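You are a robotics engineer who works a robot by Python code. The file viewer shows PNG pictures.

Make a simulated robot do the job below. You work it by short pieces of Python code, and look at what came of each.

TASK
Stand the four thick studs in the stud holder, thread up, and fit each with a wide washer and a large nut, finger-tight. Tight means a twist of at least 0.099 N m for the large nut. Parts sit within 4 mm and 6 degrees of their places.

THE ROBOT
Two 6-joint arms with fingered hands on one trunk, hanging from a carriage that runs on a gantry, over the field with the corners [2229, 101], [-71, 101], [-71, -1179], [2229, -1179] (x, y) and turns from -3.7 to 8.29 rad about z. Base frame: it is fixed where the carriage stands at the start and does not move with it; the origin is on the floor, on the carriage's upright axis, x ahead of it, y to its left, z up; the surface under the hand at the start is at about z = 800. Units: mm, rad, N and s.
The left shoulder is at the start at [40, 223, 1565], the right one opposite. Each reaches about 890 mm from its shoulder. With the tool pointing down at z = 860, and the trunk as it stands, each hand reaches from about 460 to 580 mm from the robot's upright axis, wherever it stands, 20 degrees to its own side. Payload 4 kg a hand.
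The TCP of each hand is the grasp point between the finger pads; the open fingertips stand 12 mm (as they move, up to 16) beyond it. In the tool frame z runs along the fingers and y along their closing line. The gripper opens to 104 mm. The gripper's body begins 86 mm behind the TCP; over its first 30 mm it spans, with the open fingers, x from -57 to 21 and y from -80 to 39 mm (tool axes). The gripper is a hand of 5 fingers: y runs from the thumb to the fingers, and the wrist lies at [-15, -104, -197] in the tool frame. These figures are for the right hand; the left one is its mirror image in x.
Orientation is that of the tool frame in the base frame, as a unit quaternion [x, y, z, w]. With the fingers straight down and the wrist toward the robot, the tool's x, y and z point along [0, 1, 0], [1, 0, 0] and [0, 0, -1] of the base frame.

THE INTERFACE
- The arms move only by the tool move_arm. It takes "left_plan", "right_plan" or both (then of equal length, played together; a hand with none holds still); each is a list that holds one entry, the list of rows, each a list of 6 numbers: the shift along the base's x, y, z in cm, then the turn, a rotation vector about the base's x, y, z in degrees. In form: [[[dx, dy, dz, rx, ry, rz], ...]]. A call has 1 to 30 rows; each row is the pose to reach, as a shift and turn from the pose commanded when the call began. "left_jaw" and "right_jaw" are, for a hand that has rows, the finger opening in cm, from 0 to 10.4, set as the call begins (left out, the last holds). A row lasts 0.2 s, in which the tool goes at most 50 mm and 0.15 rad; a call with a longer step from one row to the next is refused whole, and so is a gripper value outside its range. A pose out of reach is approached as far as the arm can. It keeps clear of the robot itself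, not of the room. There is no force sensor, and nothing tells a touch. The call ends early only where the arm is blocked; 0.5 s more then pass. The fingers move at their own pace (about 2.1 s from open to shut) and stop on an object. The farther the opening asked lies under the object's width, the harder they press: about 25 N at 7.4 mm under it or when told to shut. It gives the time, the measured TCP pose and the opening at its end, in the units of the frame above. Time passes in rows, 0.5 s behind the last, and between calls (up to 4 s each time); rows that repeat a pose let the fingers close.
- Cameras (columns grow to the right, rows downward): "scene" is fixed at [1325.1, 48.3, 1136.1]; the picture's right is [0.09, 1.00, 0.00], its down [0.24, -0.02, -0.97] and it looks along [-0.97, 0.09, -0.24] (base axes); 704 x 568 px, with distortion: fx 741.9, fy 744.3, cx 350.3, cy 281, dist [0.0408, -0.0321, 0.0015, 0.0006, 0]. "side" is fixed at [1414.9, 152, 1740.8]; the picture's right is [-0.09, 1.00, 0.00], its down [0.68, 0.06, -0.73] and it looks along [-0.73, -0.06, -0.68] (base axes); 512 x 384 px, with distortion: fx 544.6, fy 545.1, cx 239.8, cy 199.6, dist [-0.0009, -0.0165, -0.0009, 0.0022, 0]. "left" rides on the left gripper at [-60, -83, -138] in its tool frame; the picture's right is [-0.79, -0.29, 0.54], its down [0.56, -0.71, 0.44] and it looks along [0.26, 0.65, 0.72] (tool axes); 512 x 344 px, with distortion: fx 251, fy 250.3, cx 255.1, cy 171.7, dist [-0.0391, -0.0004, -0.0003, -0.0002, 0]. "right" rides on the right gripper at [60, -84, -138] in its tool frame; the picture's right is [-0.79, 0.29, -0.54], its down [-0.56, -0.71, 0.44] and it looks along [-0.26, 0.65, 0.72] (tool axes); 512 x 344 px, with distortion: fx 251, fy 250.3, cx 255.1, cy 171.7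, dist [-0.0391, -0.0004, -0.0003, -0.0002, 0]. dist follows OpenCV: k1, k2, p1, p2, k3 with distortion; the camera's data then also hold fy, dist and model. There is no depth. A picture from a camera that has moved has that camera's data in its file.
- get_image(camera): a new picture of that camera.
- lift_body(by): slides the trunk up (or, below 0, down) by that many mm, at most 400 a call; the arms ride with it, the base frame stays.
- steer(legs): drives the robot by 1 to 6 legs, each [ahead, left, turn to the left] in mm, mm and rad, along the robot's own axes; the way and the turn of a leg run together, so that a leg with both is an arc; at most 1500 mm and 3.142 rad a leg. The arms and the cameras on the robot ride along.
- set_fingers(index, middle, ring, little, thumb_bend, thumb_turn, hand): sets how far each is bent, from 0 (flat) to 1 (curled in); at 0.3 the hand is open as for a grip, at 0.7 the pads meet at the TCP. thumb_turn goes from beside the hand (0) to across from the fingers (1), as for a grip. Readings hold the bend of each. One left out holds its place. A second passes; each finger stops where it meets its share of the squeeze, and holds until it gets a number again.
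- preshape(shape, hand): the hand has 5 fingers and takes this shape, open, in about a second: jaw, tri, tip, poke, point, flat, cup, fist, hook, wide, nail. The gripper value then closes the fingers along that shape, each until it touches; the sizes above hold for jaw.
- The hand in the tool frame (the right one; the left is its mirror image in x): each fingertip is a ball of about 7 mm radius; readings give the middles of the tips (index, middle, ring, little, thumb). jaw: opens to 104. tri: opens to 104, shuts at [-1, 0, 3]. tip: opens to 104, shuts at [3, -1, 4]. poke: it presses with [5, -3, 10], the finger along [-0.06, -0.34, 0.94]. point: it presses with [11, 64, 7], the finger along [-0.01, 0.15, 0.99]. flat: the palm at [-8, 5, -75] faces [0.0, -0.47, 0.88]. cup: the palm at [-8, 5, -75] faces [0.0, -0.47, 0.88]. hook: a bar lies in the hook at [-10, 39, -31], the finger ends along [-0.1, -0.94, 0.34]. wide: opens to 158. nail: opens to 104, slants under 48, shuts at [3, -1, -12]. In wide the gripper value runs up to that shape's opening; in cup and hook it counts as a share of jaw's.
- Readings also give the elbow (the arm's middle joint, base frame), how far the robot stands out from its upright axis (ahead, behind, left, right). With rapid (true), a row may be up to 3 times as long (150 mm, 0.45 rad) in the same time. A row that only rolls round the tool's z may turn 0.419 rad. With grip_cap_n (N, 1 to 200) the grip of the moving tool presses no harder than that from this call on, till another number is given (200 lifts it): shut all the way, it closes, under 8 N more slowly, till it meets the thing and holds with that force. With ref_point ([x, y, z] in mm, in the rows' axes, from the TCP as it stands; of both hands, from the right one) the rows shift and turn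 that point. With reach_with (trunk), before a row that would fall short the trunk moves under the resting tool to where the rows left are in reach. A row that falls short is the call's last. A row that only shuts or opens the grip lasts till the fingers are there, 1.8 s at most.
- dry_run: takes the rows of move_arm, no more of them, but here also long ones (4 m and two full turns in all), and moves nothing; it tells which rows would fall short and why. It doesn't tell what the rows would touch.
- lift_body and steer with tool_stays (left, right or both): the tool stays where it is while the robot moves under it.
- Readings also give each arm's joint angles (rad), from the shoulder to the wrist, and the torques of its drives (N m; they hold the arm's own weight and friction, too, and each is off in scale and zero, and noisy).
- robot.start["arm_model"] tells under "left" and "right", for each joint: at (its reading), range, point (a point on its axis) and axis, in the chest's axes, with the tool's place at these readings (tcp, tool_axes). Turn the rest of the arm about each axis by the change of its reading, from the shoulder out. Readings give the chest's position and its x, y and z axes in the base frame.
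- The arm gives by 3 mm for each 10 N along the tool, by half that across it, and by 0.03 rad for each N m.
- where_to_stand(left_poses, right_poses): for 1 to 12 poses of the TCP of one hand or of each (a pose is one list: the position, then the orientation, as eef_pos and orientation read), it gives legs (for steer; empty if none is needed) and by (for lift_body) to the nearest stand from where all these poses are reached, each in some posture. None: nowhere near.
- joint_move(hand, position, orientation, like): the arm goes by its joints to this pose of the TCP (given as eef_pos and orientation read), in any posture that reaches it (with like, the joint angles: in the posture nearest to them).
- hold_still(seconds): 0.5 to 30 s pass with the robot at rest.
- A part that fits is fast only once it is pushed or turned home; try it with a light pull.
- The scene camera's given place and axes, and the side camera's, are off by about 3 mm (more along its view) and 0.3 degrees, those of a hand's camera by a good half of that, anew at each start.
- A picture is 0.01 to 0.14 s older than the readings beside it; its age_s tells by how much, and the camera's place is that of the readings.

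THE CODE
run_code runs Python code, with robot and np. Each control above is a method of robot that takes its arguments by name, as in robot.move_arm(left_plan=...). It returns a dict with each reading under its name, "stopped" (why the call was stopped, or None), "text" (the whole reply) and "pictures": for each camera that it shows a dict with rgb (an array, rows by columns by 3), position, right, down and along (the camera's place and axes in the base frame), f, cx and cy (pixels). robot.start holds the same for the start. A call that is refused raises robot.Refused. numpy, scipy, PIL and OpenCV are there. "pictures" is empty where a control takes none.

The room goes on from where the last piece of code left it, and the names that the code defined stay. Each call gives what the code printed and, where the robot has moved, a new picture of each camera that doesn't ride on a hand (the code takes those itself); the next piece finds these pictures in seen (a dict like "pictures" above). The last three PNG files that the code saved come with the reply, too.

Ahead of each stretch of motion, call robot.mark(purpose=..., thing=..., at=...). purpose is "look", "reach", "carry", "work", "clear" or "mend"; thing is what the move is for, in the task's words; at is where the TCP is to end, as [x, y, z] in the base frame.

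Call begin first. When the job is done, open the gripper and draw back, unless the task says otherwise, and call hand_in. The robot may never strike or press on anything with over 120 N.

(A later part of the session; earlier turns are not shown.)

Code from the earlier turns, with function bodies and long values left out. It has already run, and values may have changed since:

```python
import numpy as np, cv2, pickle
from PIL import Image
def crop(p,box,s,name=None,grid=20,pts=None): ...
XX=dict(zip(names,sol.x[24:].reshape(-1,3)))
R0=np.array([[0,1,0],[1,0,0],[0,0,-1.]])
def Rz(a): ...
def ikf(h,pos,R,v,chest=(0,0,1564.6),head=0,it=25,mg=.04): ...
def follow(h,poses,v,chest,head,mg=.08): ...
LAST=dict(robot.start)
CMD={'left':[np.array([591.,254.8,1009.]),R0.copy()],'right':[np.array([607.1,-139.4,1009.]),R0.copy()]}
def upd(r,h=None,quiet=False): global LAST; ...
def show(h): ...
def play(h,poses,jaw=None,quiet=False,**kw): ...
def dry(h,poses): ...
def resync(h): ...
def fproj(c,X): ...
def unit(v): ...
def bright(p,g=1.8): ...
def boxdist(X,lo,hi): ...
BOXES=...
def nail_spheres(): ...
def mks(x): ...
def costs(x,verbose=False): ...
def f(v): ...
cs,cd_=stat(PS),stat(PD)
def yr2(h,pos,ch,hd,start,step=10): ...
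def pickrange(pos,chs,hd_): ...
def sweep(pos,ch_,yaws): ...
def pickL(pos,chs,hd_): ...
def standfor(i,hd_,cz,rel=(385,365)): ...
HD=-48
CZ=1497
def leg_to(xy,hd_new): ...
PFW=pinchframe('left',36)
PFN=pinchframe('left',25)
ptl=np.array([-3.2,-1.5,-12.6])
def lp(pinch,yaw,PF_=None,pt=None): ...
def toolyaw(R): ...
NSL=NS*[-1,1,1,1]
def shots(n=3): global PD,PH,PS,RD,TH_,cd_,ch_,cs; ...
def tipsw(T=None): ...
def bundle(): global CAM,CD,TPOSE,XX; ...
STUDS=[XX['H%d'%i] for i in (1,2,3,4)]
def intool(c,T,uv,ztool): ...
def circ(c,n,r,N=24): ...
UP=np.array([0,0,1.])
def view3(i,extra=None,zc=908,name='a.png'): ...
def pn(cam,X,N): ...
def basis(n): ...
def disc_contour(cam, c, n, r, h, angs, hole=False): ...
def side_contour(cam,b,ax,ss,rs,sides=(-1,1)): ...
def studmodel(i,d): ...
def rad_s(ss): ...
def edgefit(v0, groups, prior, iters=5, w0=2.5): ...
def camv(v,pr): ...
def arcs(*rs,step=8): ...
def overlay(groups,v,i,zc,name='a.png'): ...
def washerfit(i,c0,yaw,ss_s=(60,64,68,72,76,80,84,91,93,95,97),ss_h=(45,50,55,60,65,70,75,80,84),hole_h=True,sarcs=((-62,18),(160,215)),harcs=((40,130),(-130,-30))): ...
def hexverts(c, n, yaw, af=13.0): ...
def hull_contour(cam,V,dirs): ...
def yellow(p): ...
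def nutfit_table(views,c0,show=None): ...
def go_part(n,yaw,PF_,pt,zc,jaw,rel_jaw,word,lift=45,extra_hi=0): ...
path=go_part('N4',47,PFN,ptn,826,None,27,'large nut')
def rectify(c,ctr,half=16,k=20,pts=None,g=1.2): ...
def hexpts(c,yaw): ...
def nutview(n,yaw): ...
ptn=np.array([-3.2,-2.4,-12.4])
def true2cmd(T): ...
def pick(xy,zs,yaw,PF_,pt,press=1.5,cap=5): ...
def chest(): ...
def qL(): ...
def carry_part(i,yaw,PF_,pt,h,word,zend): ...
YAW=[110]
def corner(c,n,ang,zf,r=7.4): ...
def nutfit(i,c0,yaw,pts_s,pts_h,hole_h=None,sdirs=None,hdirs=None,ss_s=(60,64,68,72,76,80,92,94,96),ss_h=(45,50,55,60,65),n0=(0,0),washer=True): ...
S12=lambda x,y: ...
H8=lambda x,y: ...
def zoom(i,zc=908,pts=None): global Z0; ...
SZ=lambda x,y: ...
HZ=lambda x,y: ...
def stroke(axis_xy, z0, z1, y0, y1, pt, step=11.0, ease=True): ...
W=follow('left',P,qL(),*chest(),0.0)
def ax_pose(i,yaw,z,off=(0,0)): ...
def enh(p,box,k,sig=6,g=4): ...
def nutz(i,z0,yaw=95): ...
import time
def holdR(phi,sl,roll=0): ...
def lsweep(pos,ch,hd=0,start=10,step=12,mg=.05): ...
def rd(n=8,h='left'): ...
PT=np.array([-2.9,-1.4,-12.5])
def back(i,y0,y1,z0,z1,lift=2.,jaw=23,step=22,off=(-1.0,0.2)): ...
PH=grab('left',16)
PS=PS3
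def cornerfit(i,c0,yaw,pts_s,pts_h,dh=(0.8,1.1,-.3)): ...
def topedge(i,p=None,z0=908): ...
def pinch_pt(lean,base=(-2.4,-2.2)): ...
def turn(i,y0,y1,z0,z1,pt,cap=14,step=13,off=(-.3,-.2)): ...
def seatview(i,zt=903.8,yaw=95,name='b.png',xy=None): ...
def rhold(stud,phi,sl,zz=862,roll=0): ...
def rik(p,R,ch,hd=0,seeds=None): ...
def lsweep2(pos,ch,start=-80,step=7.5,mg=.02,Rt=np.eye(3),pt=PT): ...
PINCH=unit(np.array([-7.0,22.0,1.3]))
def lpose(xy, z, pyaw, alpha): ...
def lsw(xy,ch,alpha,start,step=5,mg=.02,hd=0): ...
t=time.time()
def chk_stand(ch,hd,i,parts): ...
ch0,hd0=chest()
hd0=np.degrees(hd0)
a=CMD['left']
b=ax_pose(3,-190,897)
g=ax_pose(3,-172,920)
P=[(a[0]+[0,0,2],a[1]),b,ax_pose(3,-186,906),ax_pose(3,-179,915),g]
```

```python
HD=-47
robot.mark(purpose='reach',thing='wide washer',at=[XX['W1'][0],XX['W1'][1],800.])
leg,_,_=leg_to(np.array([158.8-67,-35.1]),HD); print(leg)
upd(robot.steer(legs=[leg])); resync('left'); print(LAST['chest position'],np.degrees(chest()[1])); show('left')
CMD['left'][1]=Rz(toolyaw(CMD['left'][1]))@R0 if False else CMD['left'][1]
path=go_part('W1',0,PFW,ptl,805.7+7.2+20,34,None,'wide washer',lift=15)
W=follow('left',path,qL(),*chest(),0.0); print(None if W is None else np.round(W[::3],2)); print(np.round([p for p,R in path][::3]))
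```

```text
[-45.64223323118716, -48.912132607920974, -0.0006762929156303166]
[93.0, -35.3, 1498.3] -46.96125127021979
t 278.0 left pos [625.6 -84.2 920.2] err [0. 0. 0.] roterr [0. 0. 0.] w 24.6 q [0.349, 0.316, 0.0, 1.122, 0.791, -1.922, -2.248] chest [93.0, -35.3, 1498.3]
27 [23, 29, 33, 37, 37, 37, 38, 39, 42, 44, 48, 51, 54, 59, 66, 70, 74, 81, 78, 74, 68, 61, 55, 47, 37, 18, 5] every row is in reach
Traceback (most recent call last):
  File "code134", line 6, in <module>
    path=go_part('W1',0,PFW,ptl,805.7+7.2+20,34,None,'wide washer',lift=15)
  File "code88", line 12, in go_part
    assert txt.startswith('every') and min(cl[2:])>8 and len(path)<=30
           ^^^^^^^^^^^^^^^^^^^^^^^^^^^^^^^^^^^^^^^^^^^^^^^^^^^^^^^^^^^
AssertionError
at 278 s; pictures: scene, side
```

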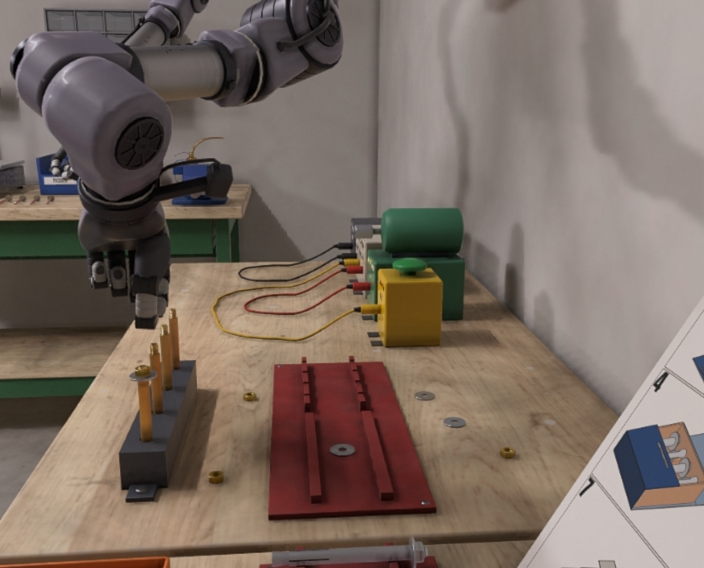

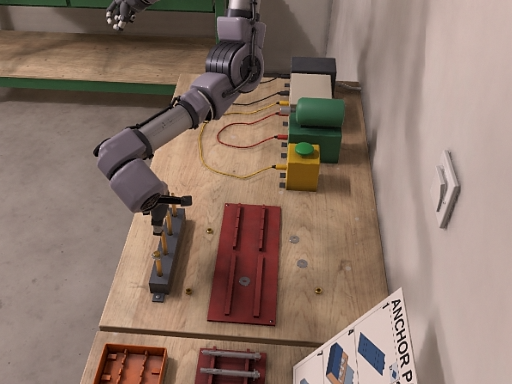

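```python
BOXES=BOXES[:2]+[(np.array([440.,62,800]),np.array([765.,76,819])),(np.array([440.,122,800]),np.array([765.,136,819]))]
path=go_part('W1',0,PFW,ptl,805.7+7.2+20,34,None,'wide washer',lift=15)
W=follow('left',path,qL(),*chest(),0.0); print(None if W is None else np.round(W[::4],2))
play('left',path,jaw=34); YAW[0]=9.6
shots(4)
def washview(n):
    u=fproj(cs,XX[n])[0].astype(int); cp=circ(XX[n],UP,12,16)
    Image.fromarray(np.hstack([rectify(ch_,XX[n],pts=cp),crop(bright(PS,1.2),(u[0]-45,u[1]-50,u[0]+35,u[1]+30),8,None,10,pts=fproj(cs,np.vstack([tipsw(),cp]))),crop(bright(PH,1.2),(215,170,322,277),6,None,10,pts=fproj(ch_,tipsw()))[:640]])).save('a.png')
    print('tips',tipsw(),'part',XX[n],'tool-cmd',TH_[0]-CMD['left'][0])
washview('W1')
```

```text
27 [23, 29, 33, 37, 37, 37, 38, 39, 42, 44, 48, 51, 54, 59, 66, 70, 74, 81, 78, 73, 68, 61, 55, 47, 38, 25, 17] every row is in reach
[[ 0.32  0.35  1.18  0.84 -1.93 -2.2 ]
 [ 0.11  0.54  1.36  1.17 -1.63 -1.77]
 [-0.12  0.68  1.51  1.33 -1.2  -1.36]
 [-0.34  0.73  1.63  1.21 -0.78 -0.84]
 [-0.45  0.64  1.66  0.66 -0.55 -0.07]
 [-0.45  0.5   1.56  0.03 -0.56  0.75]
 [-0.36  0.39  1.39 -0.31 -0.74  1.34]]
t 284.0 left pos [674.3 102.2 822.3] err [0.22 0.52 2.  ] roterr [ 0.13  0.34 -0.1 ] w 34.0 q [-0.293, 0.367, 0.0, 1.227, -0.375, -0.667, 1.414] chest [92.9, -35.2, 1498.3]
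tips [[700.34  97.79 834.25]
 [650.83  96.17 835.23]] part [673.13  98.28 808.3 ] tool-cmd [0.77 0.2  1.61]
at 284 s; pictures: scene, side, a.png
```

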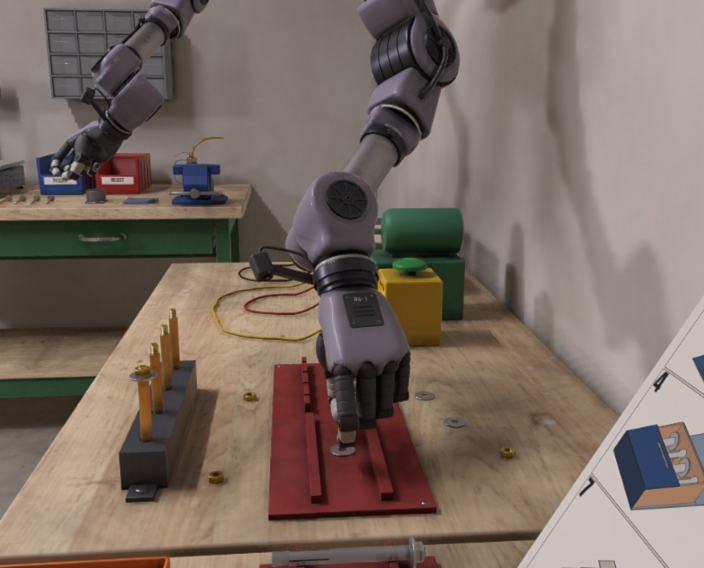

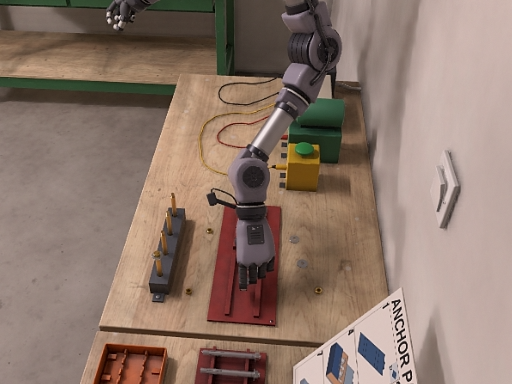

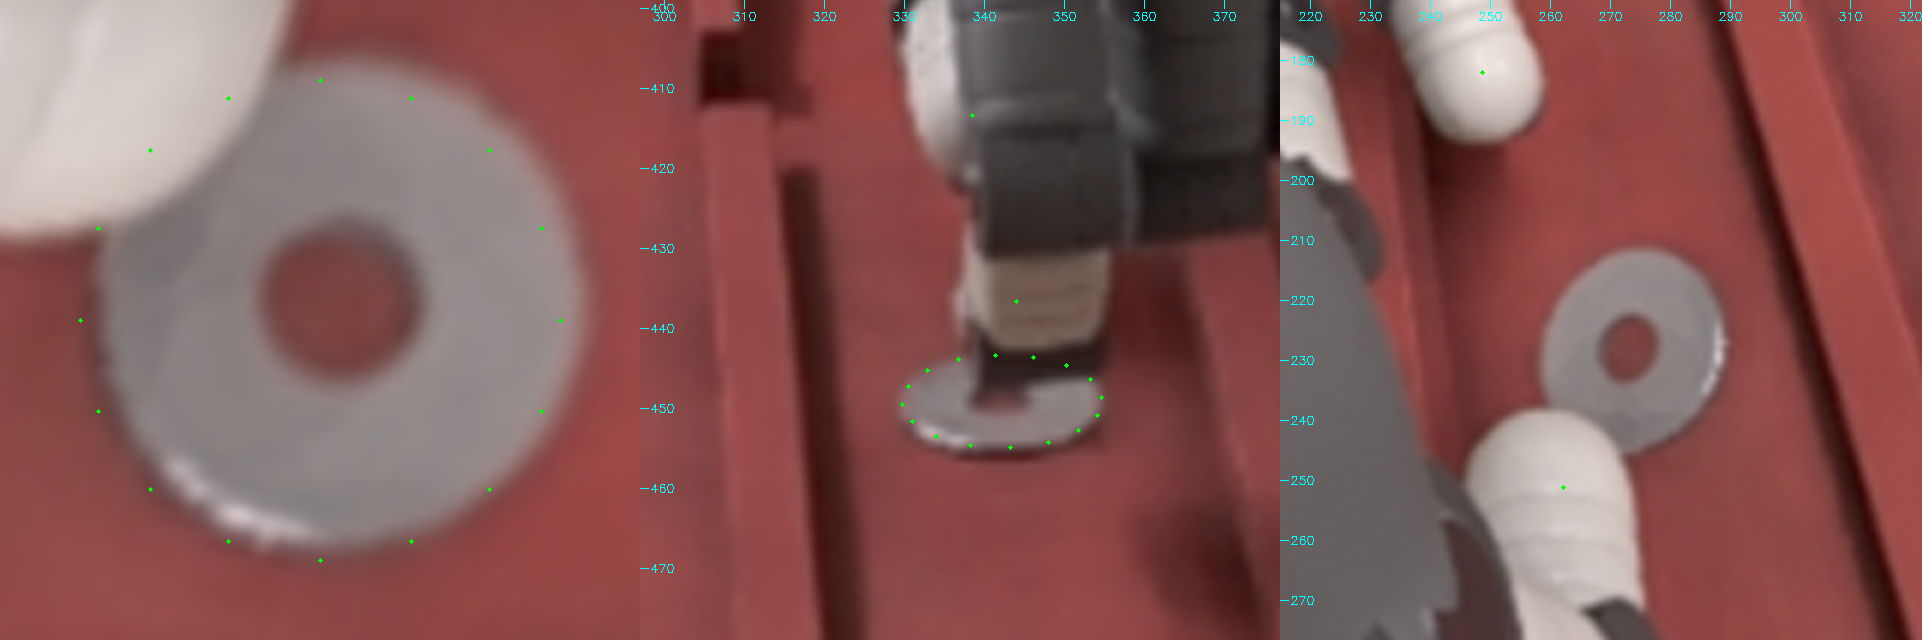

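```python
pick(XX['W1'][:2]+[1.0,.9],805.7,0,PFW,ptl)
if 12<LAST['left_gripper_width']<22:
    robot.mark(purpose='carry',thing='wide washer',at=[STUDS[2][0],STUDS[2][1],900.])
    a=CMD['left']; play('left',[(a[0]+[0,0,8],a[1]),(a[0]+[0,0,16],a[1])])
shots(4); washview('W1')
```

```text
t 285.1 left pos [676.6 102.5 799.9] err [2.29 0.12 2.71] roterr [-0.12  0.14 -0.16] w 34.3 q [-0.25, 0.347, 0.0, 1.094, -0.454, -0.571, 1.482] chest [93.0, -35.1, 1498.4]
[ 0.43 -1.57  0.3  -1.36  0.52  0.09  0.03] [-8.3, 23.1, -12.2] [-1.4, -24.4, -13.5]
t 286.2 left pos [676.9 101.8 799.1] err [ 2.59 -0.58  1.91] roterr [-0.28  0.13 -0.16] w 18.2 q [-0.25, 0.347, 0.0, 1.098, -0.449, -0.572, 1.478] chest [93.1, -35.1, 1498.3]
[-7.2, 12.8, -12.0] [-0.9, -20.2, -12.6]
t 287.7 left pos [677.  102.7 813.9] err [2.69 0.32 0.71] roterr [-0.2   0.21 -0.16] w 16.1 q [-0.281, 0.361, 0.0, 1.178, -0.407, -0.623, 1.445] chest [92.9, -35.3, 1498.3]
tips [[690.49  97.42 825.87]
 [656.93  98.61 826.48]] part [673.13  98.28 808.3 ] tool-cmd [ 2.4  -0.04  0.62]
at 288 s; pictures: scene, side, a.png
```

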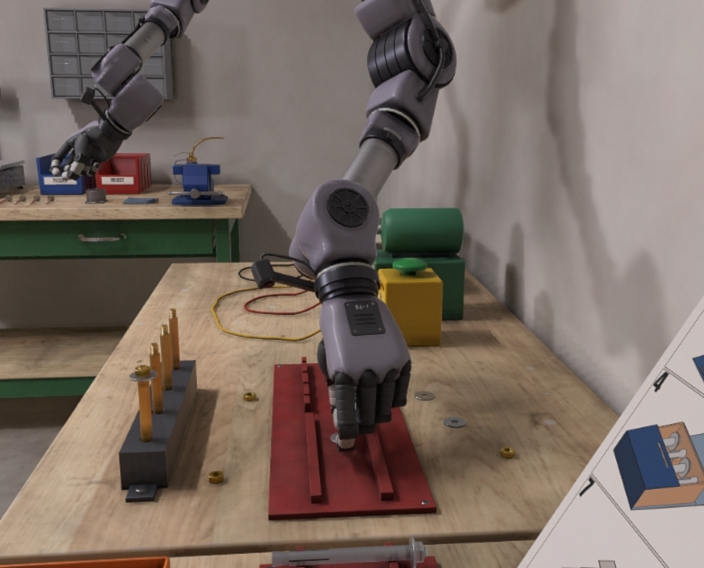

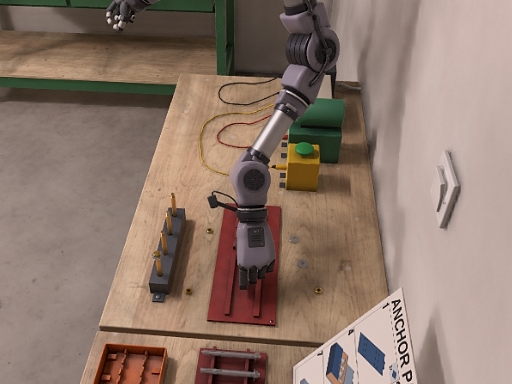

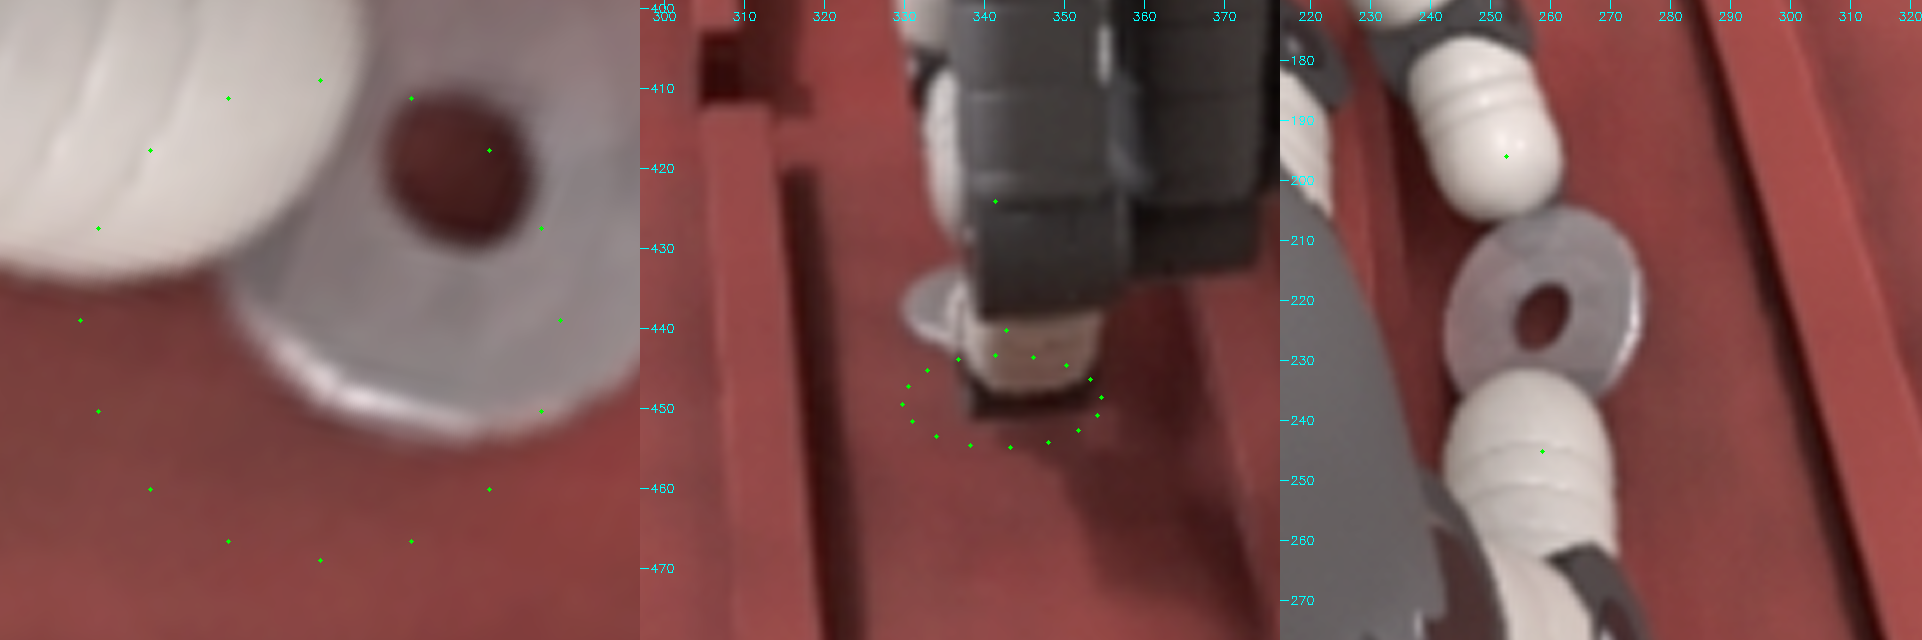

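```python
wt=intool(ch_,TH_,(258.8,222.6),-6.4); print(wt)
carry_part(2,80,PFW,wt,6.5,'wide washer',-6); YAW[0]=89.6
c,n,top,Tt=washerfit(2,TH_[0]+TH_[1]@wt,80)
```

```text
[-2.54 -3.45 -6.4 ]
[17, 29, 41, 51, 59, 68, 77, 66, 53, 41, 30, 20, 12, 10, 0, -8] every row is in reach
(np.float64(-1.824804846188938), np.float64(2.374995290719941))
t 291.3 left pos [633.6 -77.5 907. ] err [ 2.17 -0.37  0.9 ] roterr [ 0.12  0.23 -0.28] w 16.1 q [0.283, 0.007, 0.0, 1.065, -0.438, -1.822, 2.367] chest [92.9, -35.2, 1498.3]
[-7.2, 12.8, -12.0] [-0.7, -20.5, -12.4]
hand d [ 1.18 -0.74 -0.33  0.01 -0.01  0.  ] stud top [633.75 -80.97 906.  ] washer-top [3.41 0.76 8.21] tilt [-0.52  3.27] in tool [-2.53 -2.28 -6.86] [12.03 11.5   4.14]
at 291 s; pictures: scene, side, a.png
```

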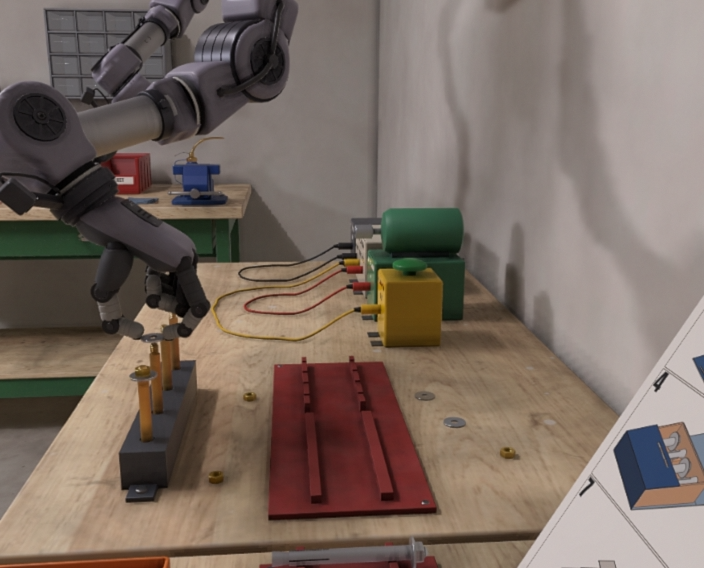

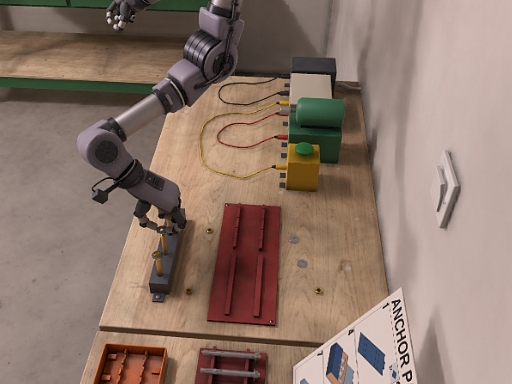

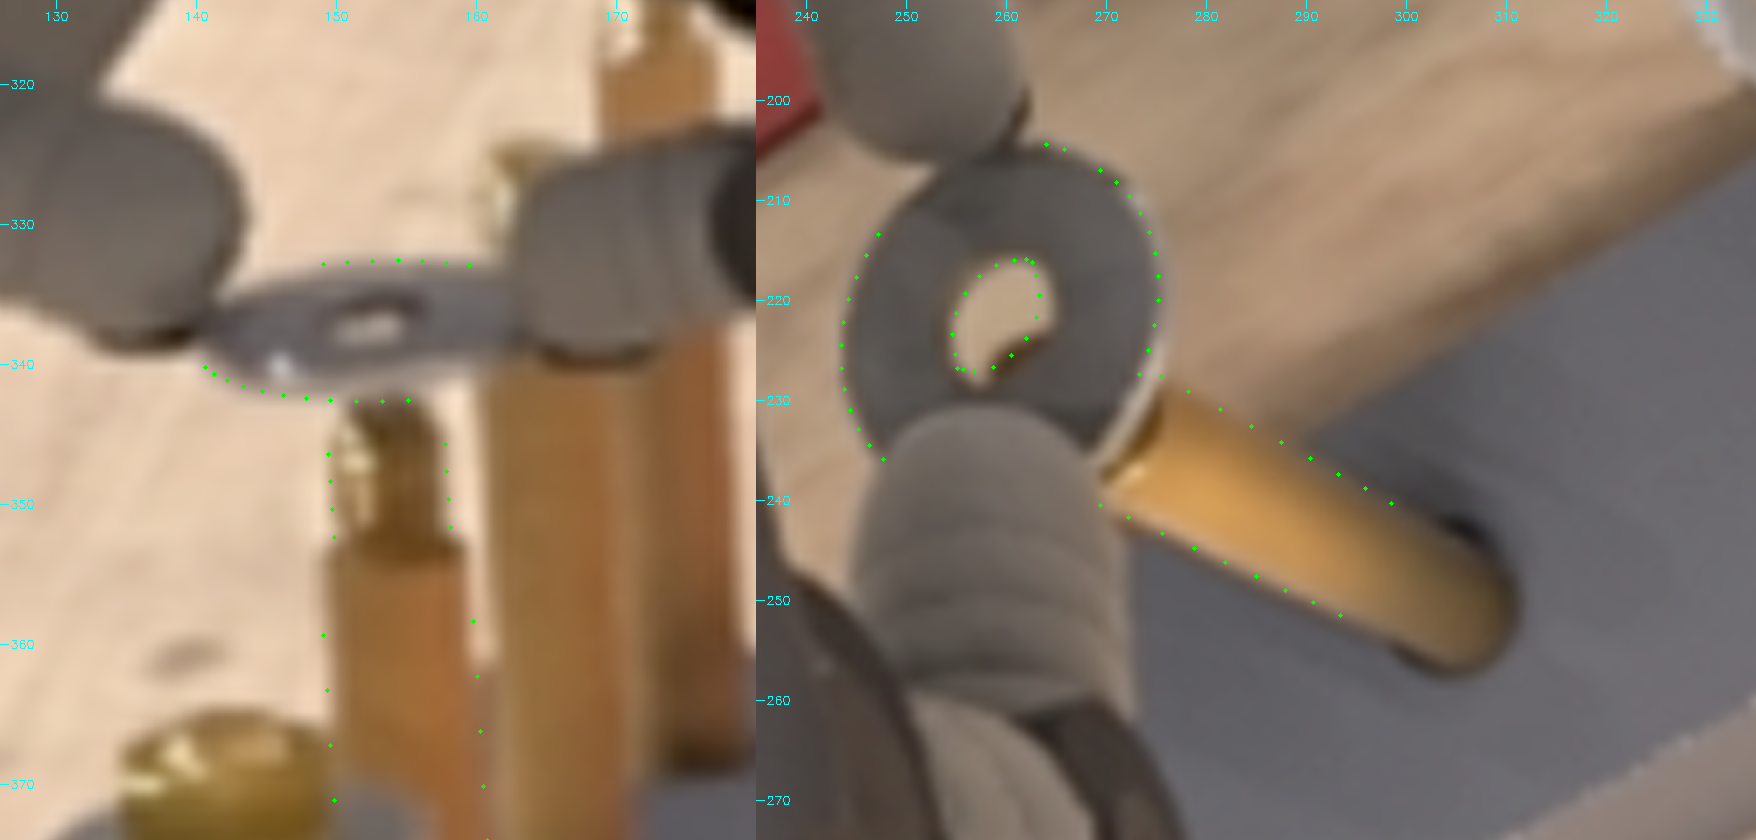

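```python
a=CMD['left']; d=np.array([-3.9,-.8,-4.6])
play('left',[(a[0]+d*[.7,.7,.4],a[1]),(a[0]+d,a[1])]); shots(4)
c,n,top,Tt=washerfit(2,c+[-3.3,-.8,-4.2],80,ss_s=(68,72,76,80,84,91,93,95),hole_h=False)
```

```text
t 291.9 left pos [628.8 -78.7 902.8] err [ 1.27 -0.77  1.3 ] roterr [ 0.12  0.23 -0.4 ] w 16.1 q [0.278, 0.002, 0.0, 1.058, -0.442, -1.812, 2.372] chest [92.9, -35.3, 1498.3]
hand d [ 0.93 -0.18 -0.28  0.01  0.    0.01] stud top [633.67 -81.   906.  ] washer-top [-0.59  0.17  3.45] tilt [-0.89  1.71] in tool [-2.38 -2.26 -6.63] [12.05 11.5   4.3 ]
at 292 s; pictures: scene, side, a.png
```

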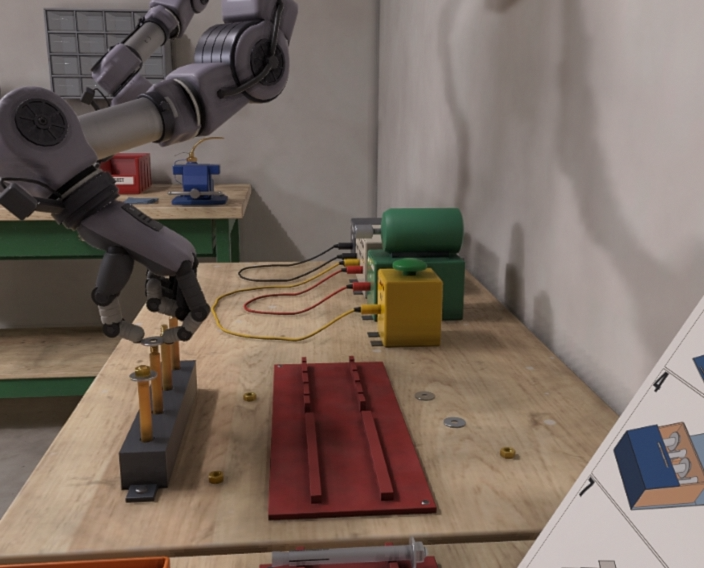

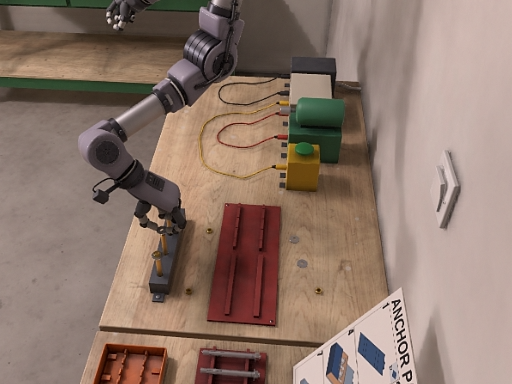

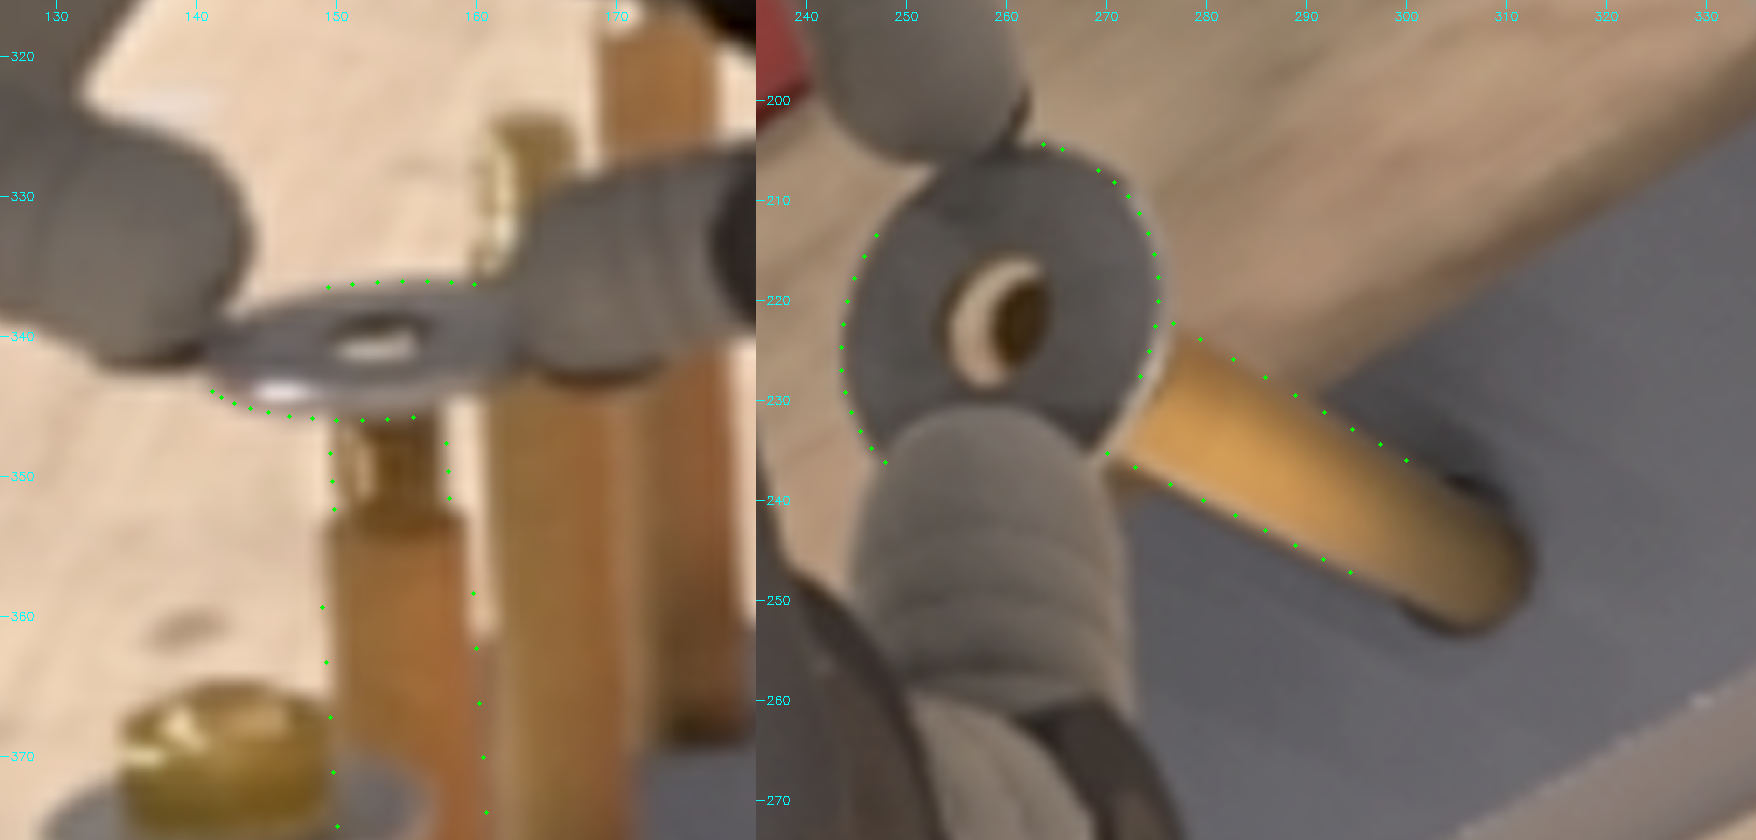

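```python
a=CMD['left']; d=np.array([.4,-.1,-11.5])
play('left',[(a[0]+d*[1,1,k],a[1]) for k in (.12,.28,.5,.78,1)]); shots(4); zoom(2,900)
```

```text
t 293.9 left pos [630.  -78.8 891.6] err [ 2.07 -0.77  1.6 ] roterr [ 0.12  0.23 -0.4 ] w 15.6 q [0.286, 0.002, 0.0, 1.007, -0.438, -1.773, 2.391] chest [93.0, -35.2, 1498.3]
at 294 s; pictures: scene, side, a.png
```

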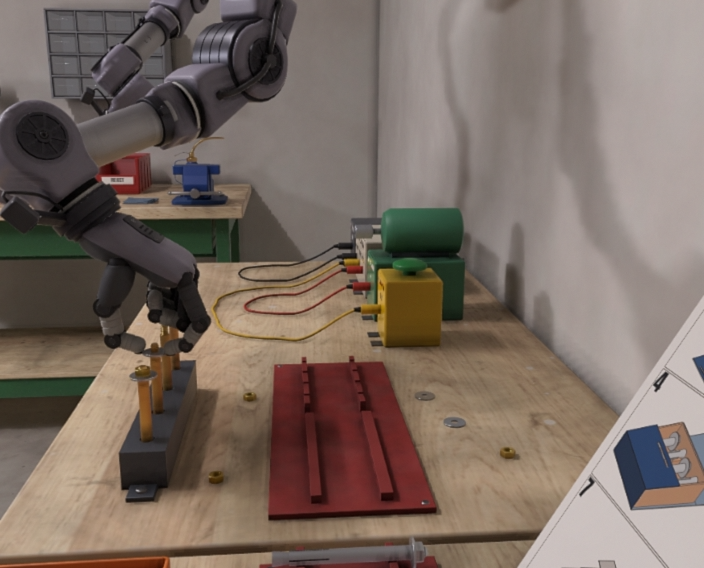

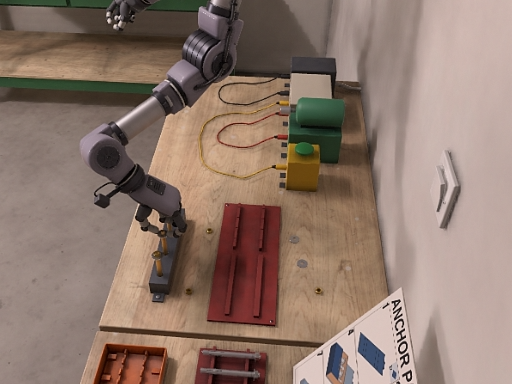

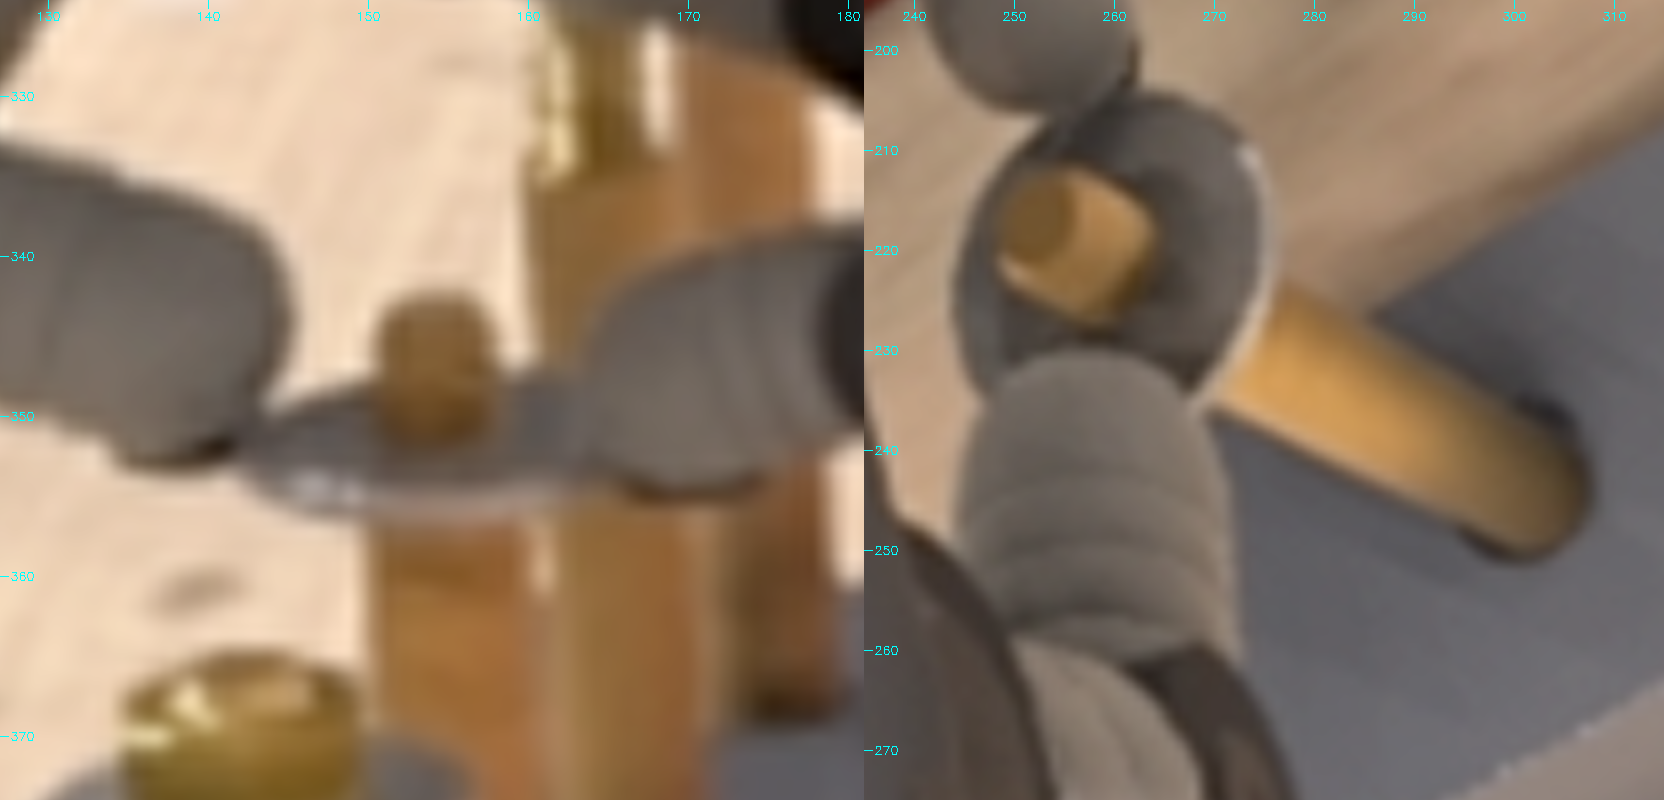

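```python
def clear3(p,R,S,done=(2,3),detail=False):
    X=p+S[:,:3]@R.T; D=[]
    for i,s in enumerate(STUDS):
        r=np.linalg.norm(X[:,:2]-s[:2],axis=1)
        d=np.hypot(np.maximum(r-5,0),np.maximum(X[:,2]-906,0))
        if i in done:
            d=np.minimum(d,np.hypot(np.maximum(r-12,0),np.maximum(np.abs(X[:,2]-896)-1.2,0)))
            d=np.minimum(d,np.hypot(np.maximum(r-7.5,0),np.maximum(np.abs(X[:,2]-900.5)-3.5,0)))
        D.append(d-S[:,3])
    for bx_ in BOXES: D.append(boxdist(X,*bx_)-S[:,3])
    D=np.array(D); k=np.unravel_index(D.argmin(),D.shape)
    return (round(D.min(),1),k[0],S[k[1],:3].tolist()) if detail else D.min()
NSL2=np.vstack([NSL,[(-30,-84,-150,12),(-45,-84,-145,12),(0,-40,-20,10)]])
for yw in (-42,-27,-12,3,18,33,45):
    p,R=lp([XX['N1'][0],XX['N1'][1],806],yw,PFN,ptn); print(yw,clear3(p,R,NSL2,detail=True),clear3(p+[0,0,20],R,NSL2,detail=True))
for yw in (-27,3,33,63,93):
    p,R=lp([XX['N2'][0],XX['N2'][1],806],yw,PFN,ptn); print('N2',yw,clear3(p,R,NSL2,(0,1,2,3),detail=True))
Image.fromarray(np.hstack([rectify(ch_,XX['N1'],pts=hexpts(XX['N1'],33)),rectify(cs,XX['N1'],pts=hexpts(XX['N1'],33))])).save('a.png')
```

```text
-42 (np.float64(17.3), np.int64(4), [-8.0, 27.0, -13.0]) (np.float64(17.3), np.int64(4), [-8.0, 27.0, -13.0])
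-27 (np.float64(14.0), np.int64(2), [-60.0, -84.0, -138.0]) (np.float64(25.1), np.int64(4), [-8.0, 27.0, -13.0])
-12 (np.float64(3.6), np.int64(2), [-60.0, -84.0, -138.0]) (np.float64(23.6), np.int64(2), [-60.0, -84.0, -138.0])
3 (np.float64(8.1), np.int64(2), [-60.0, -84.0, -138.0]) (np.float64(23.1), np.int64(4), [0.0, -40.0, -20.0])
18 (np.float64(13.8), np.int64(4), [0.0, -40.0, -20.0]) (np.float64(13.8), np.int64(4), [0.0, -40.0, -20.0])
33 (np.float64(5.7), np.int64(4), [0.0, -40.0, -20.0]) (np.float64(5.7), np.int64(4), [0.0, -40.0, -20.0])
45 (np.float64(-1.3), np.int64(3), [-0.0, -48.0, -115.0]) (np.float64(0.4), np.int64(4), [0.0, -40.0, -20.0])
N2 -27 (np.float64(7.4), np.int64(5), [0.0, -40.0, -20.0])
N2 3 (np.float64(11.2), np.int64(5), [10.0, 30.0, -33.0])
N2 33 (np.float64(0.1), np.int64(5), [-8.0, 27.0, -13.0])
N2 63 (np.float64(-8.4), np.int64(5), [-8.0, 27.0, -13.0])
N2 93 (np.float64(-8.4), np.int64(5), [-8.0, 27.0, -13.0])
at 294 s; pictures: a.png
```

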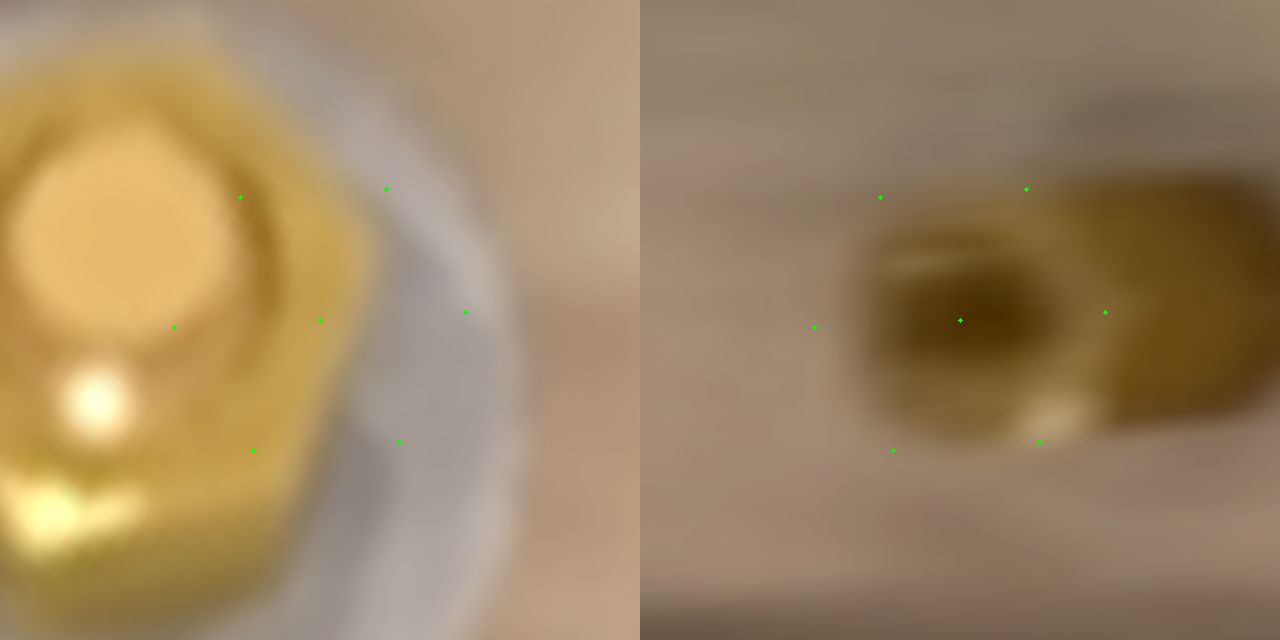

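```python
e2=PINCH; e3=unit(np.array([0,0,1.])-e2*e2[2]); PFL=np.c_[np.cross(e2,e3),e2,e3].T; ptL=np.array([-3.3,-2.0,-12.1])
robot.mark(purpose='clear',thing='wide washer',at=(CMD['left'][0]+[0,0,30]).tolist())
path=go_part('N1',-27,PFL,ptL,799.8+7.2+20,23,26,'large nut',lift=50,extra_hi=25)
print([round(clear3(p,R,NSL2)) for p,R in path])
assert min(clear3(p,R,NSL2) for p,R in path[2:])>8
play('left',path[:2]+path[2:],jaw=None); YAW[0]=toolyaw(CMD['left'][1])
shots(4); nutview('N1',33)
```

```text
17 [5, 20, 28, 32, 35, 35, 33, 32, 31, 31, 33, 35, 38, 41, 34, 27, 26] every row is in reach
[7, 25, 32, 36, 38, 37, 34, 31, 28, 26, 27, 29, 31, 36, 34, 27, 27]
t 299.2 left pos [712.8 -15.1 816. ] err [1.35 1.3  1.03] roterr [-0.15  0.17 -0.17] w 27.4 q [-0.03, 0.265, 0.0, 1.045, -0.288, -0.534, 0.944] chest [92.9, -35.2, 1498.3]
tips [[731.09 -27.15 827.79]
 [690.5  -13.48 829.14]] nut [708.34 -19.02 806.76] tool-cmd [0.81 0.59 0.99]
at 299 s; pictures: scene, side, a.png
```

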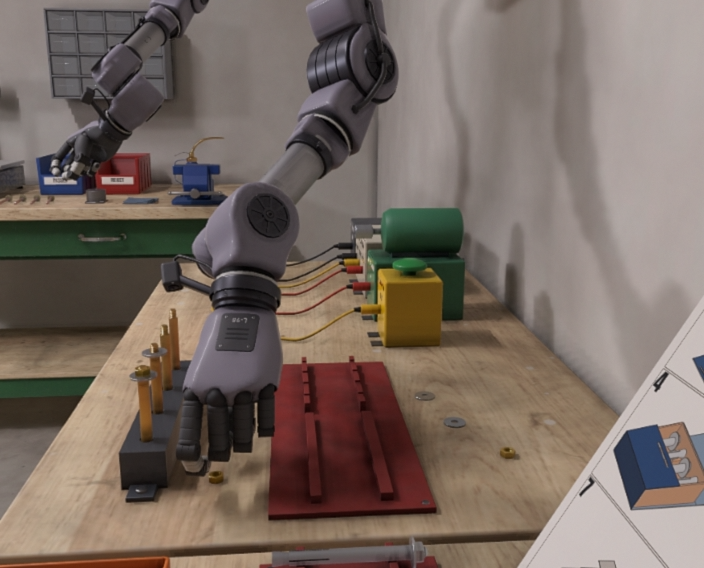

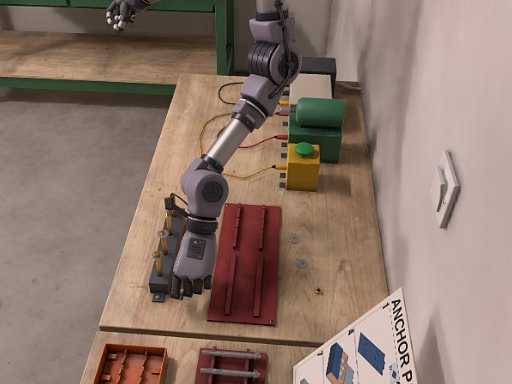

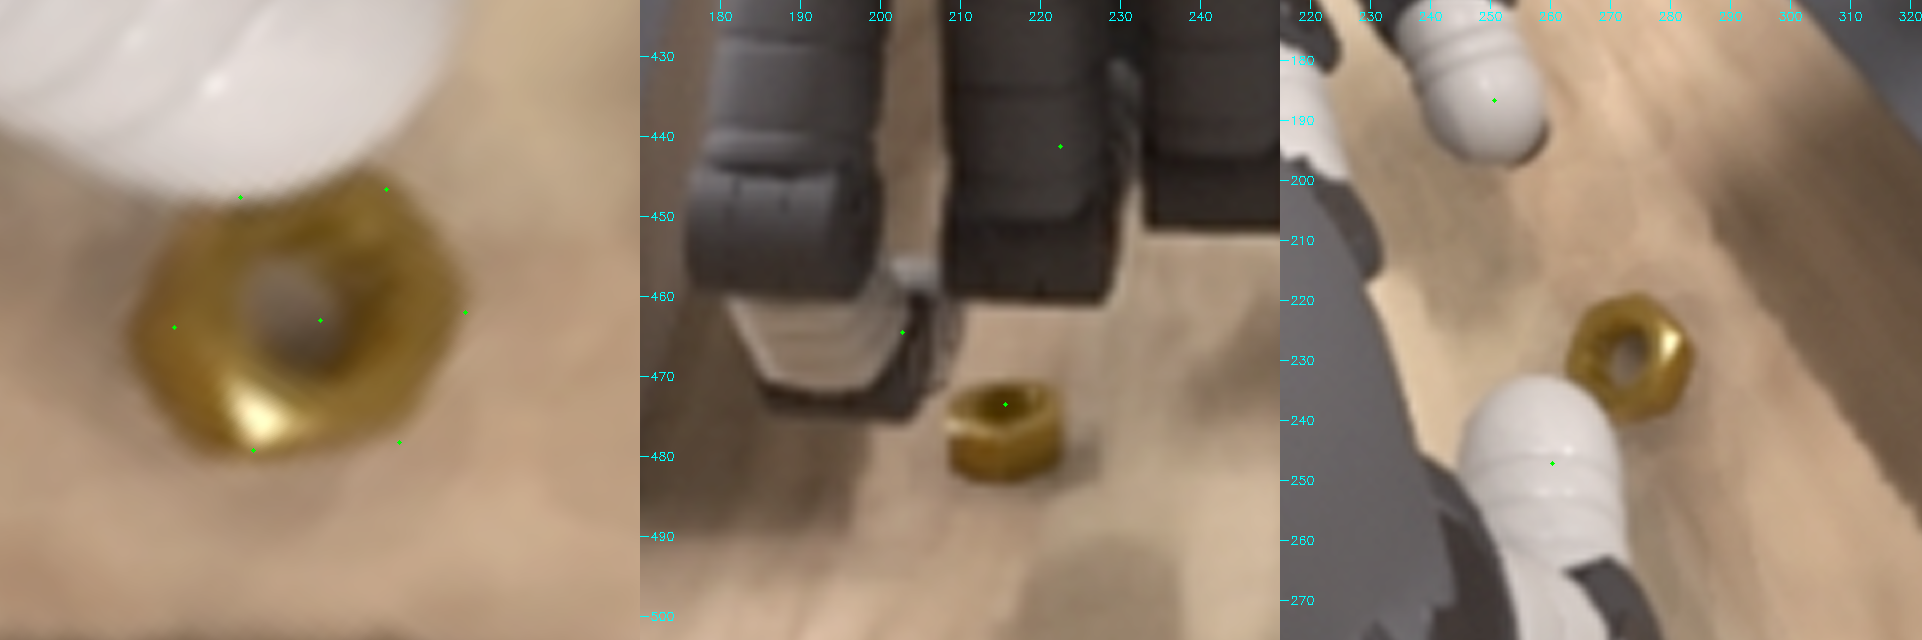

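```python
pick(XX['N1'][:2]+[-.6,.6],799.8,-24,PFL,ptL,press=2.2,cap=5)
shots(3); nutview('N1',36)
```

```text
t 300.4 left pos [711.2 -17.2 794.6] err [ 1.3  -0.97  2.82] roterr [ 0.07  0.38 -0.05] w 28.1 q [0.005, 0.243, 0.0, 0.862, -0.581, -0.394, 1.269] chest [92.9, -35.1, 1498.5]
[-1.38 -0.19  0.   -1.64  0.51 -0.52 -0.07] [-8.1, 20.4, -11.9] [0.1, -21.7, -13.8]
t 302.5 left pos [711.5 -17.5 794.3] err [ 1.6  -1.27  2.52] roterr [-0.01  0.3  -0.13] w 8.2 q [0.005, 0.243, 0.0, 0.859, -0.586, -0.393, 1.274] chest [92.9, -35.2, 1498.3]
[-5.9, 7.5, -11.3] [0.3, -16.8, -13.7]
tips [[717.58 -23.67 805.94]
 [694.02 -14.81 806.98]] nut [708.34 -19.02 806.76] tool-cmd [ 1.44 -1.01  2.39]
at 303 s; pictures: scene, side, a.png
```

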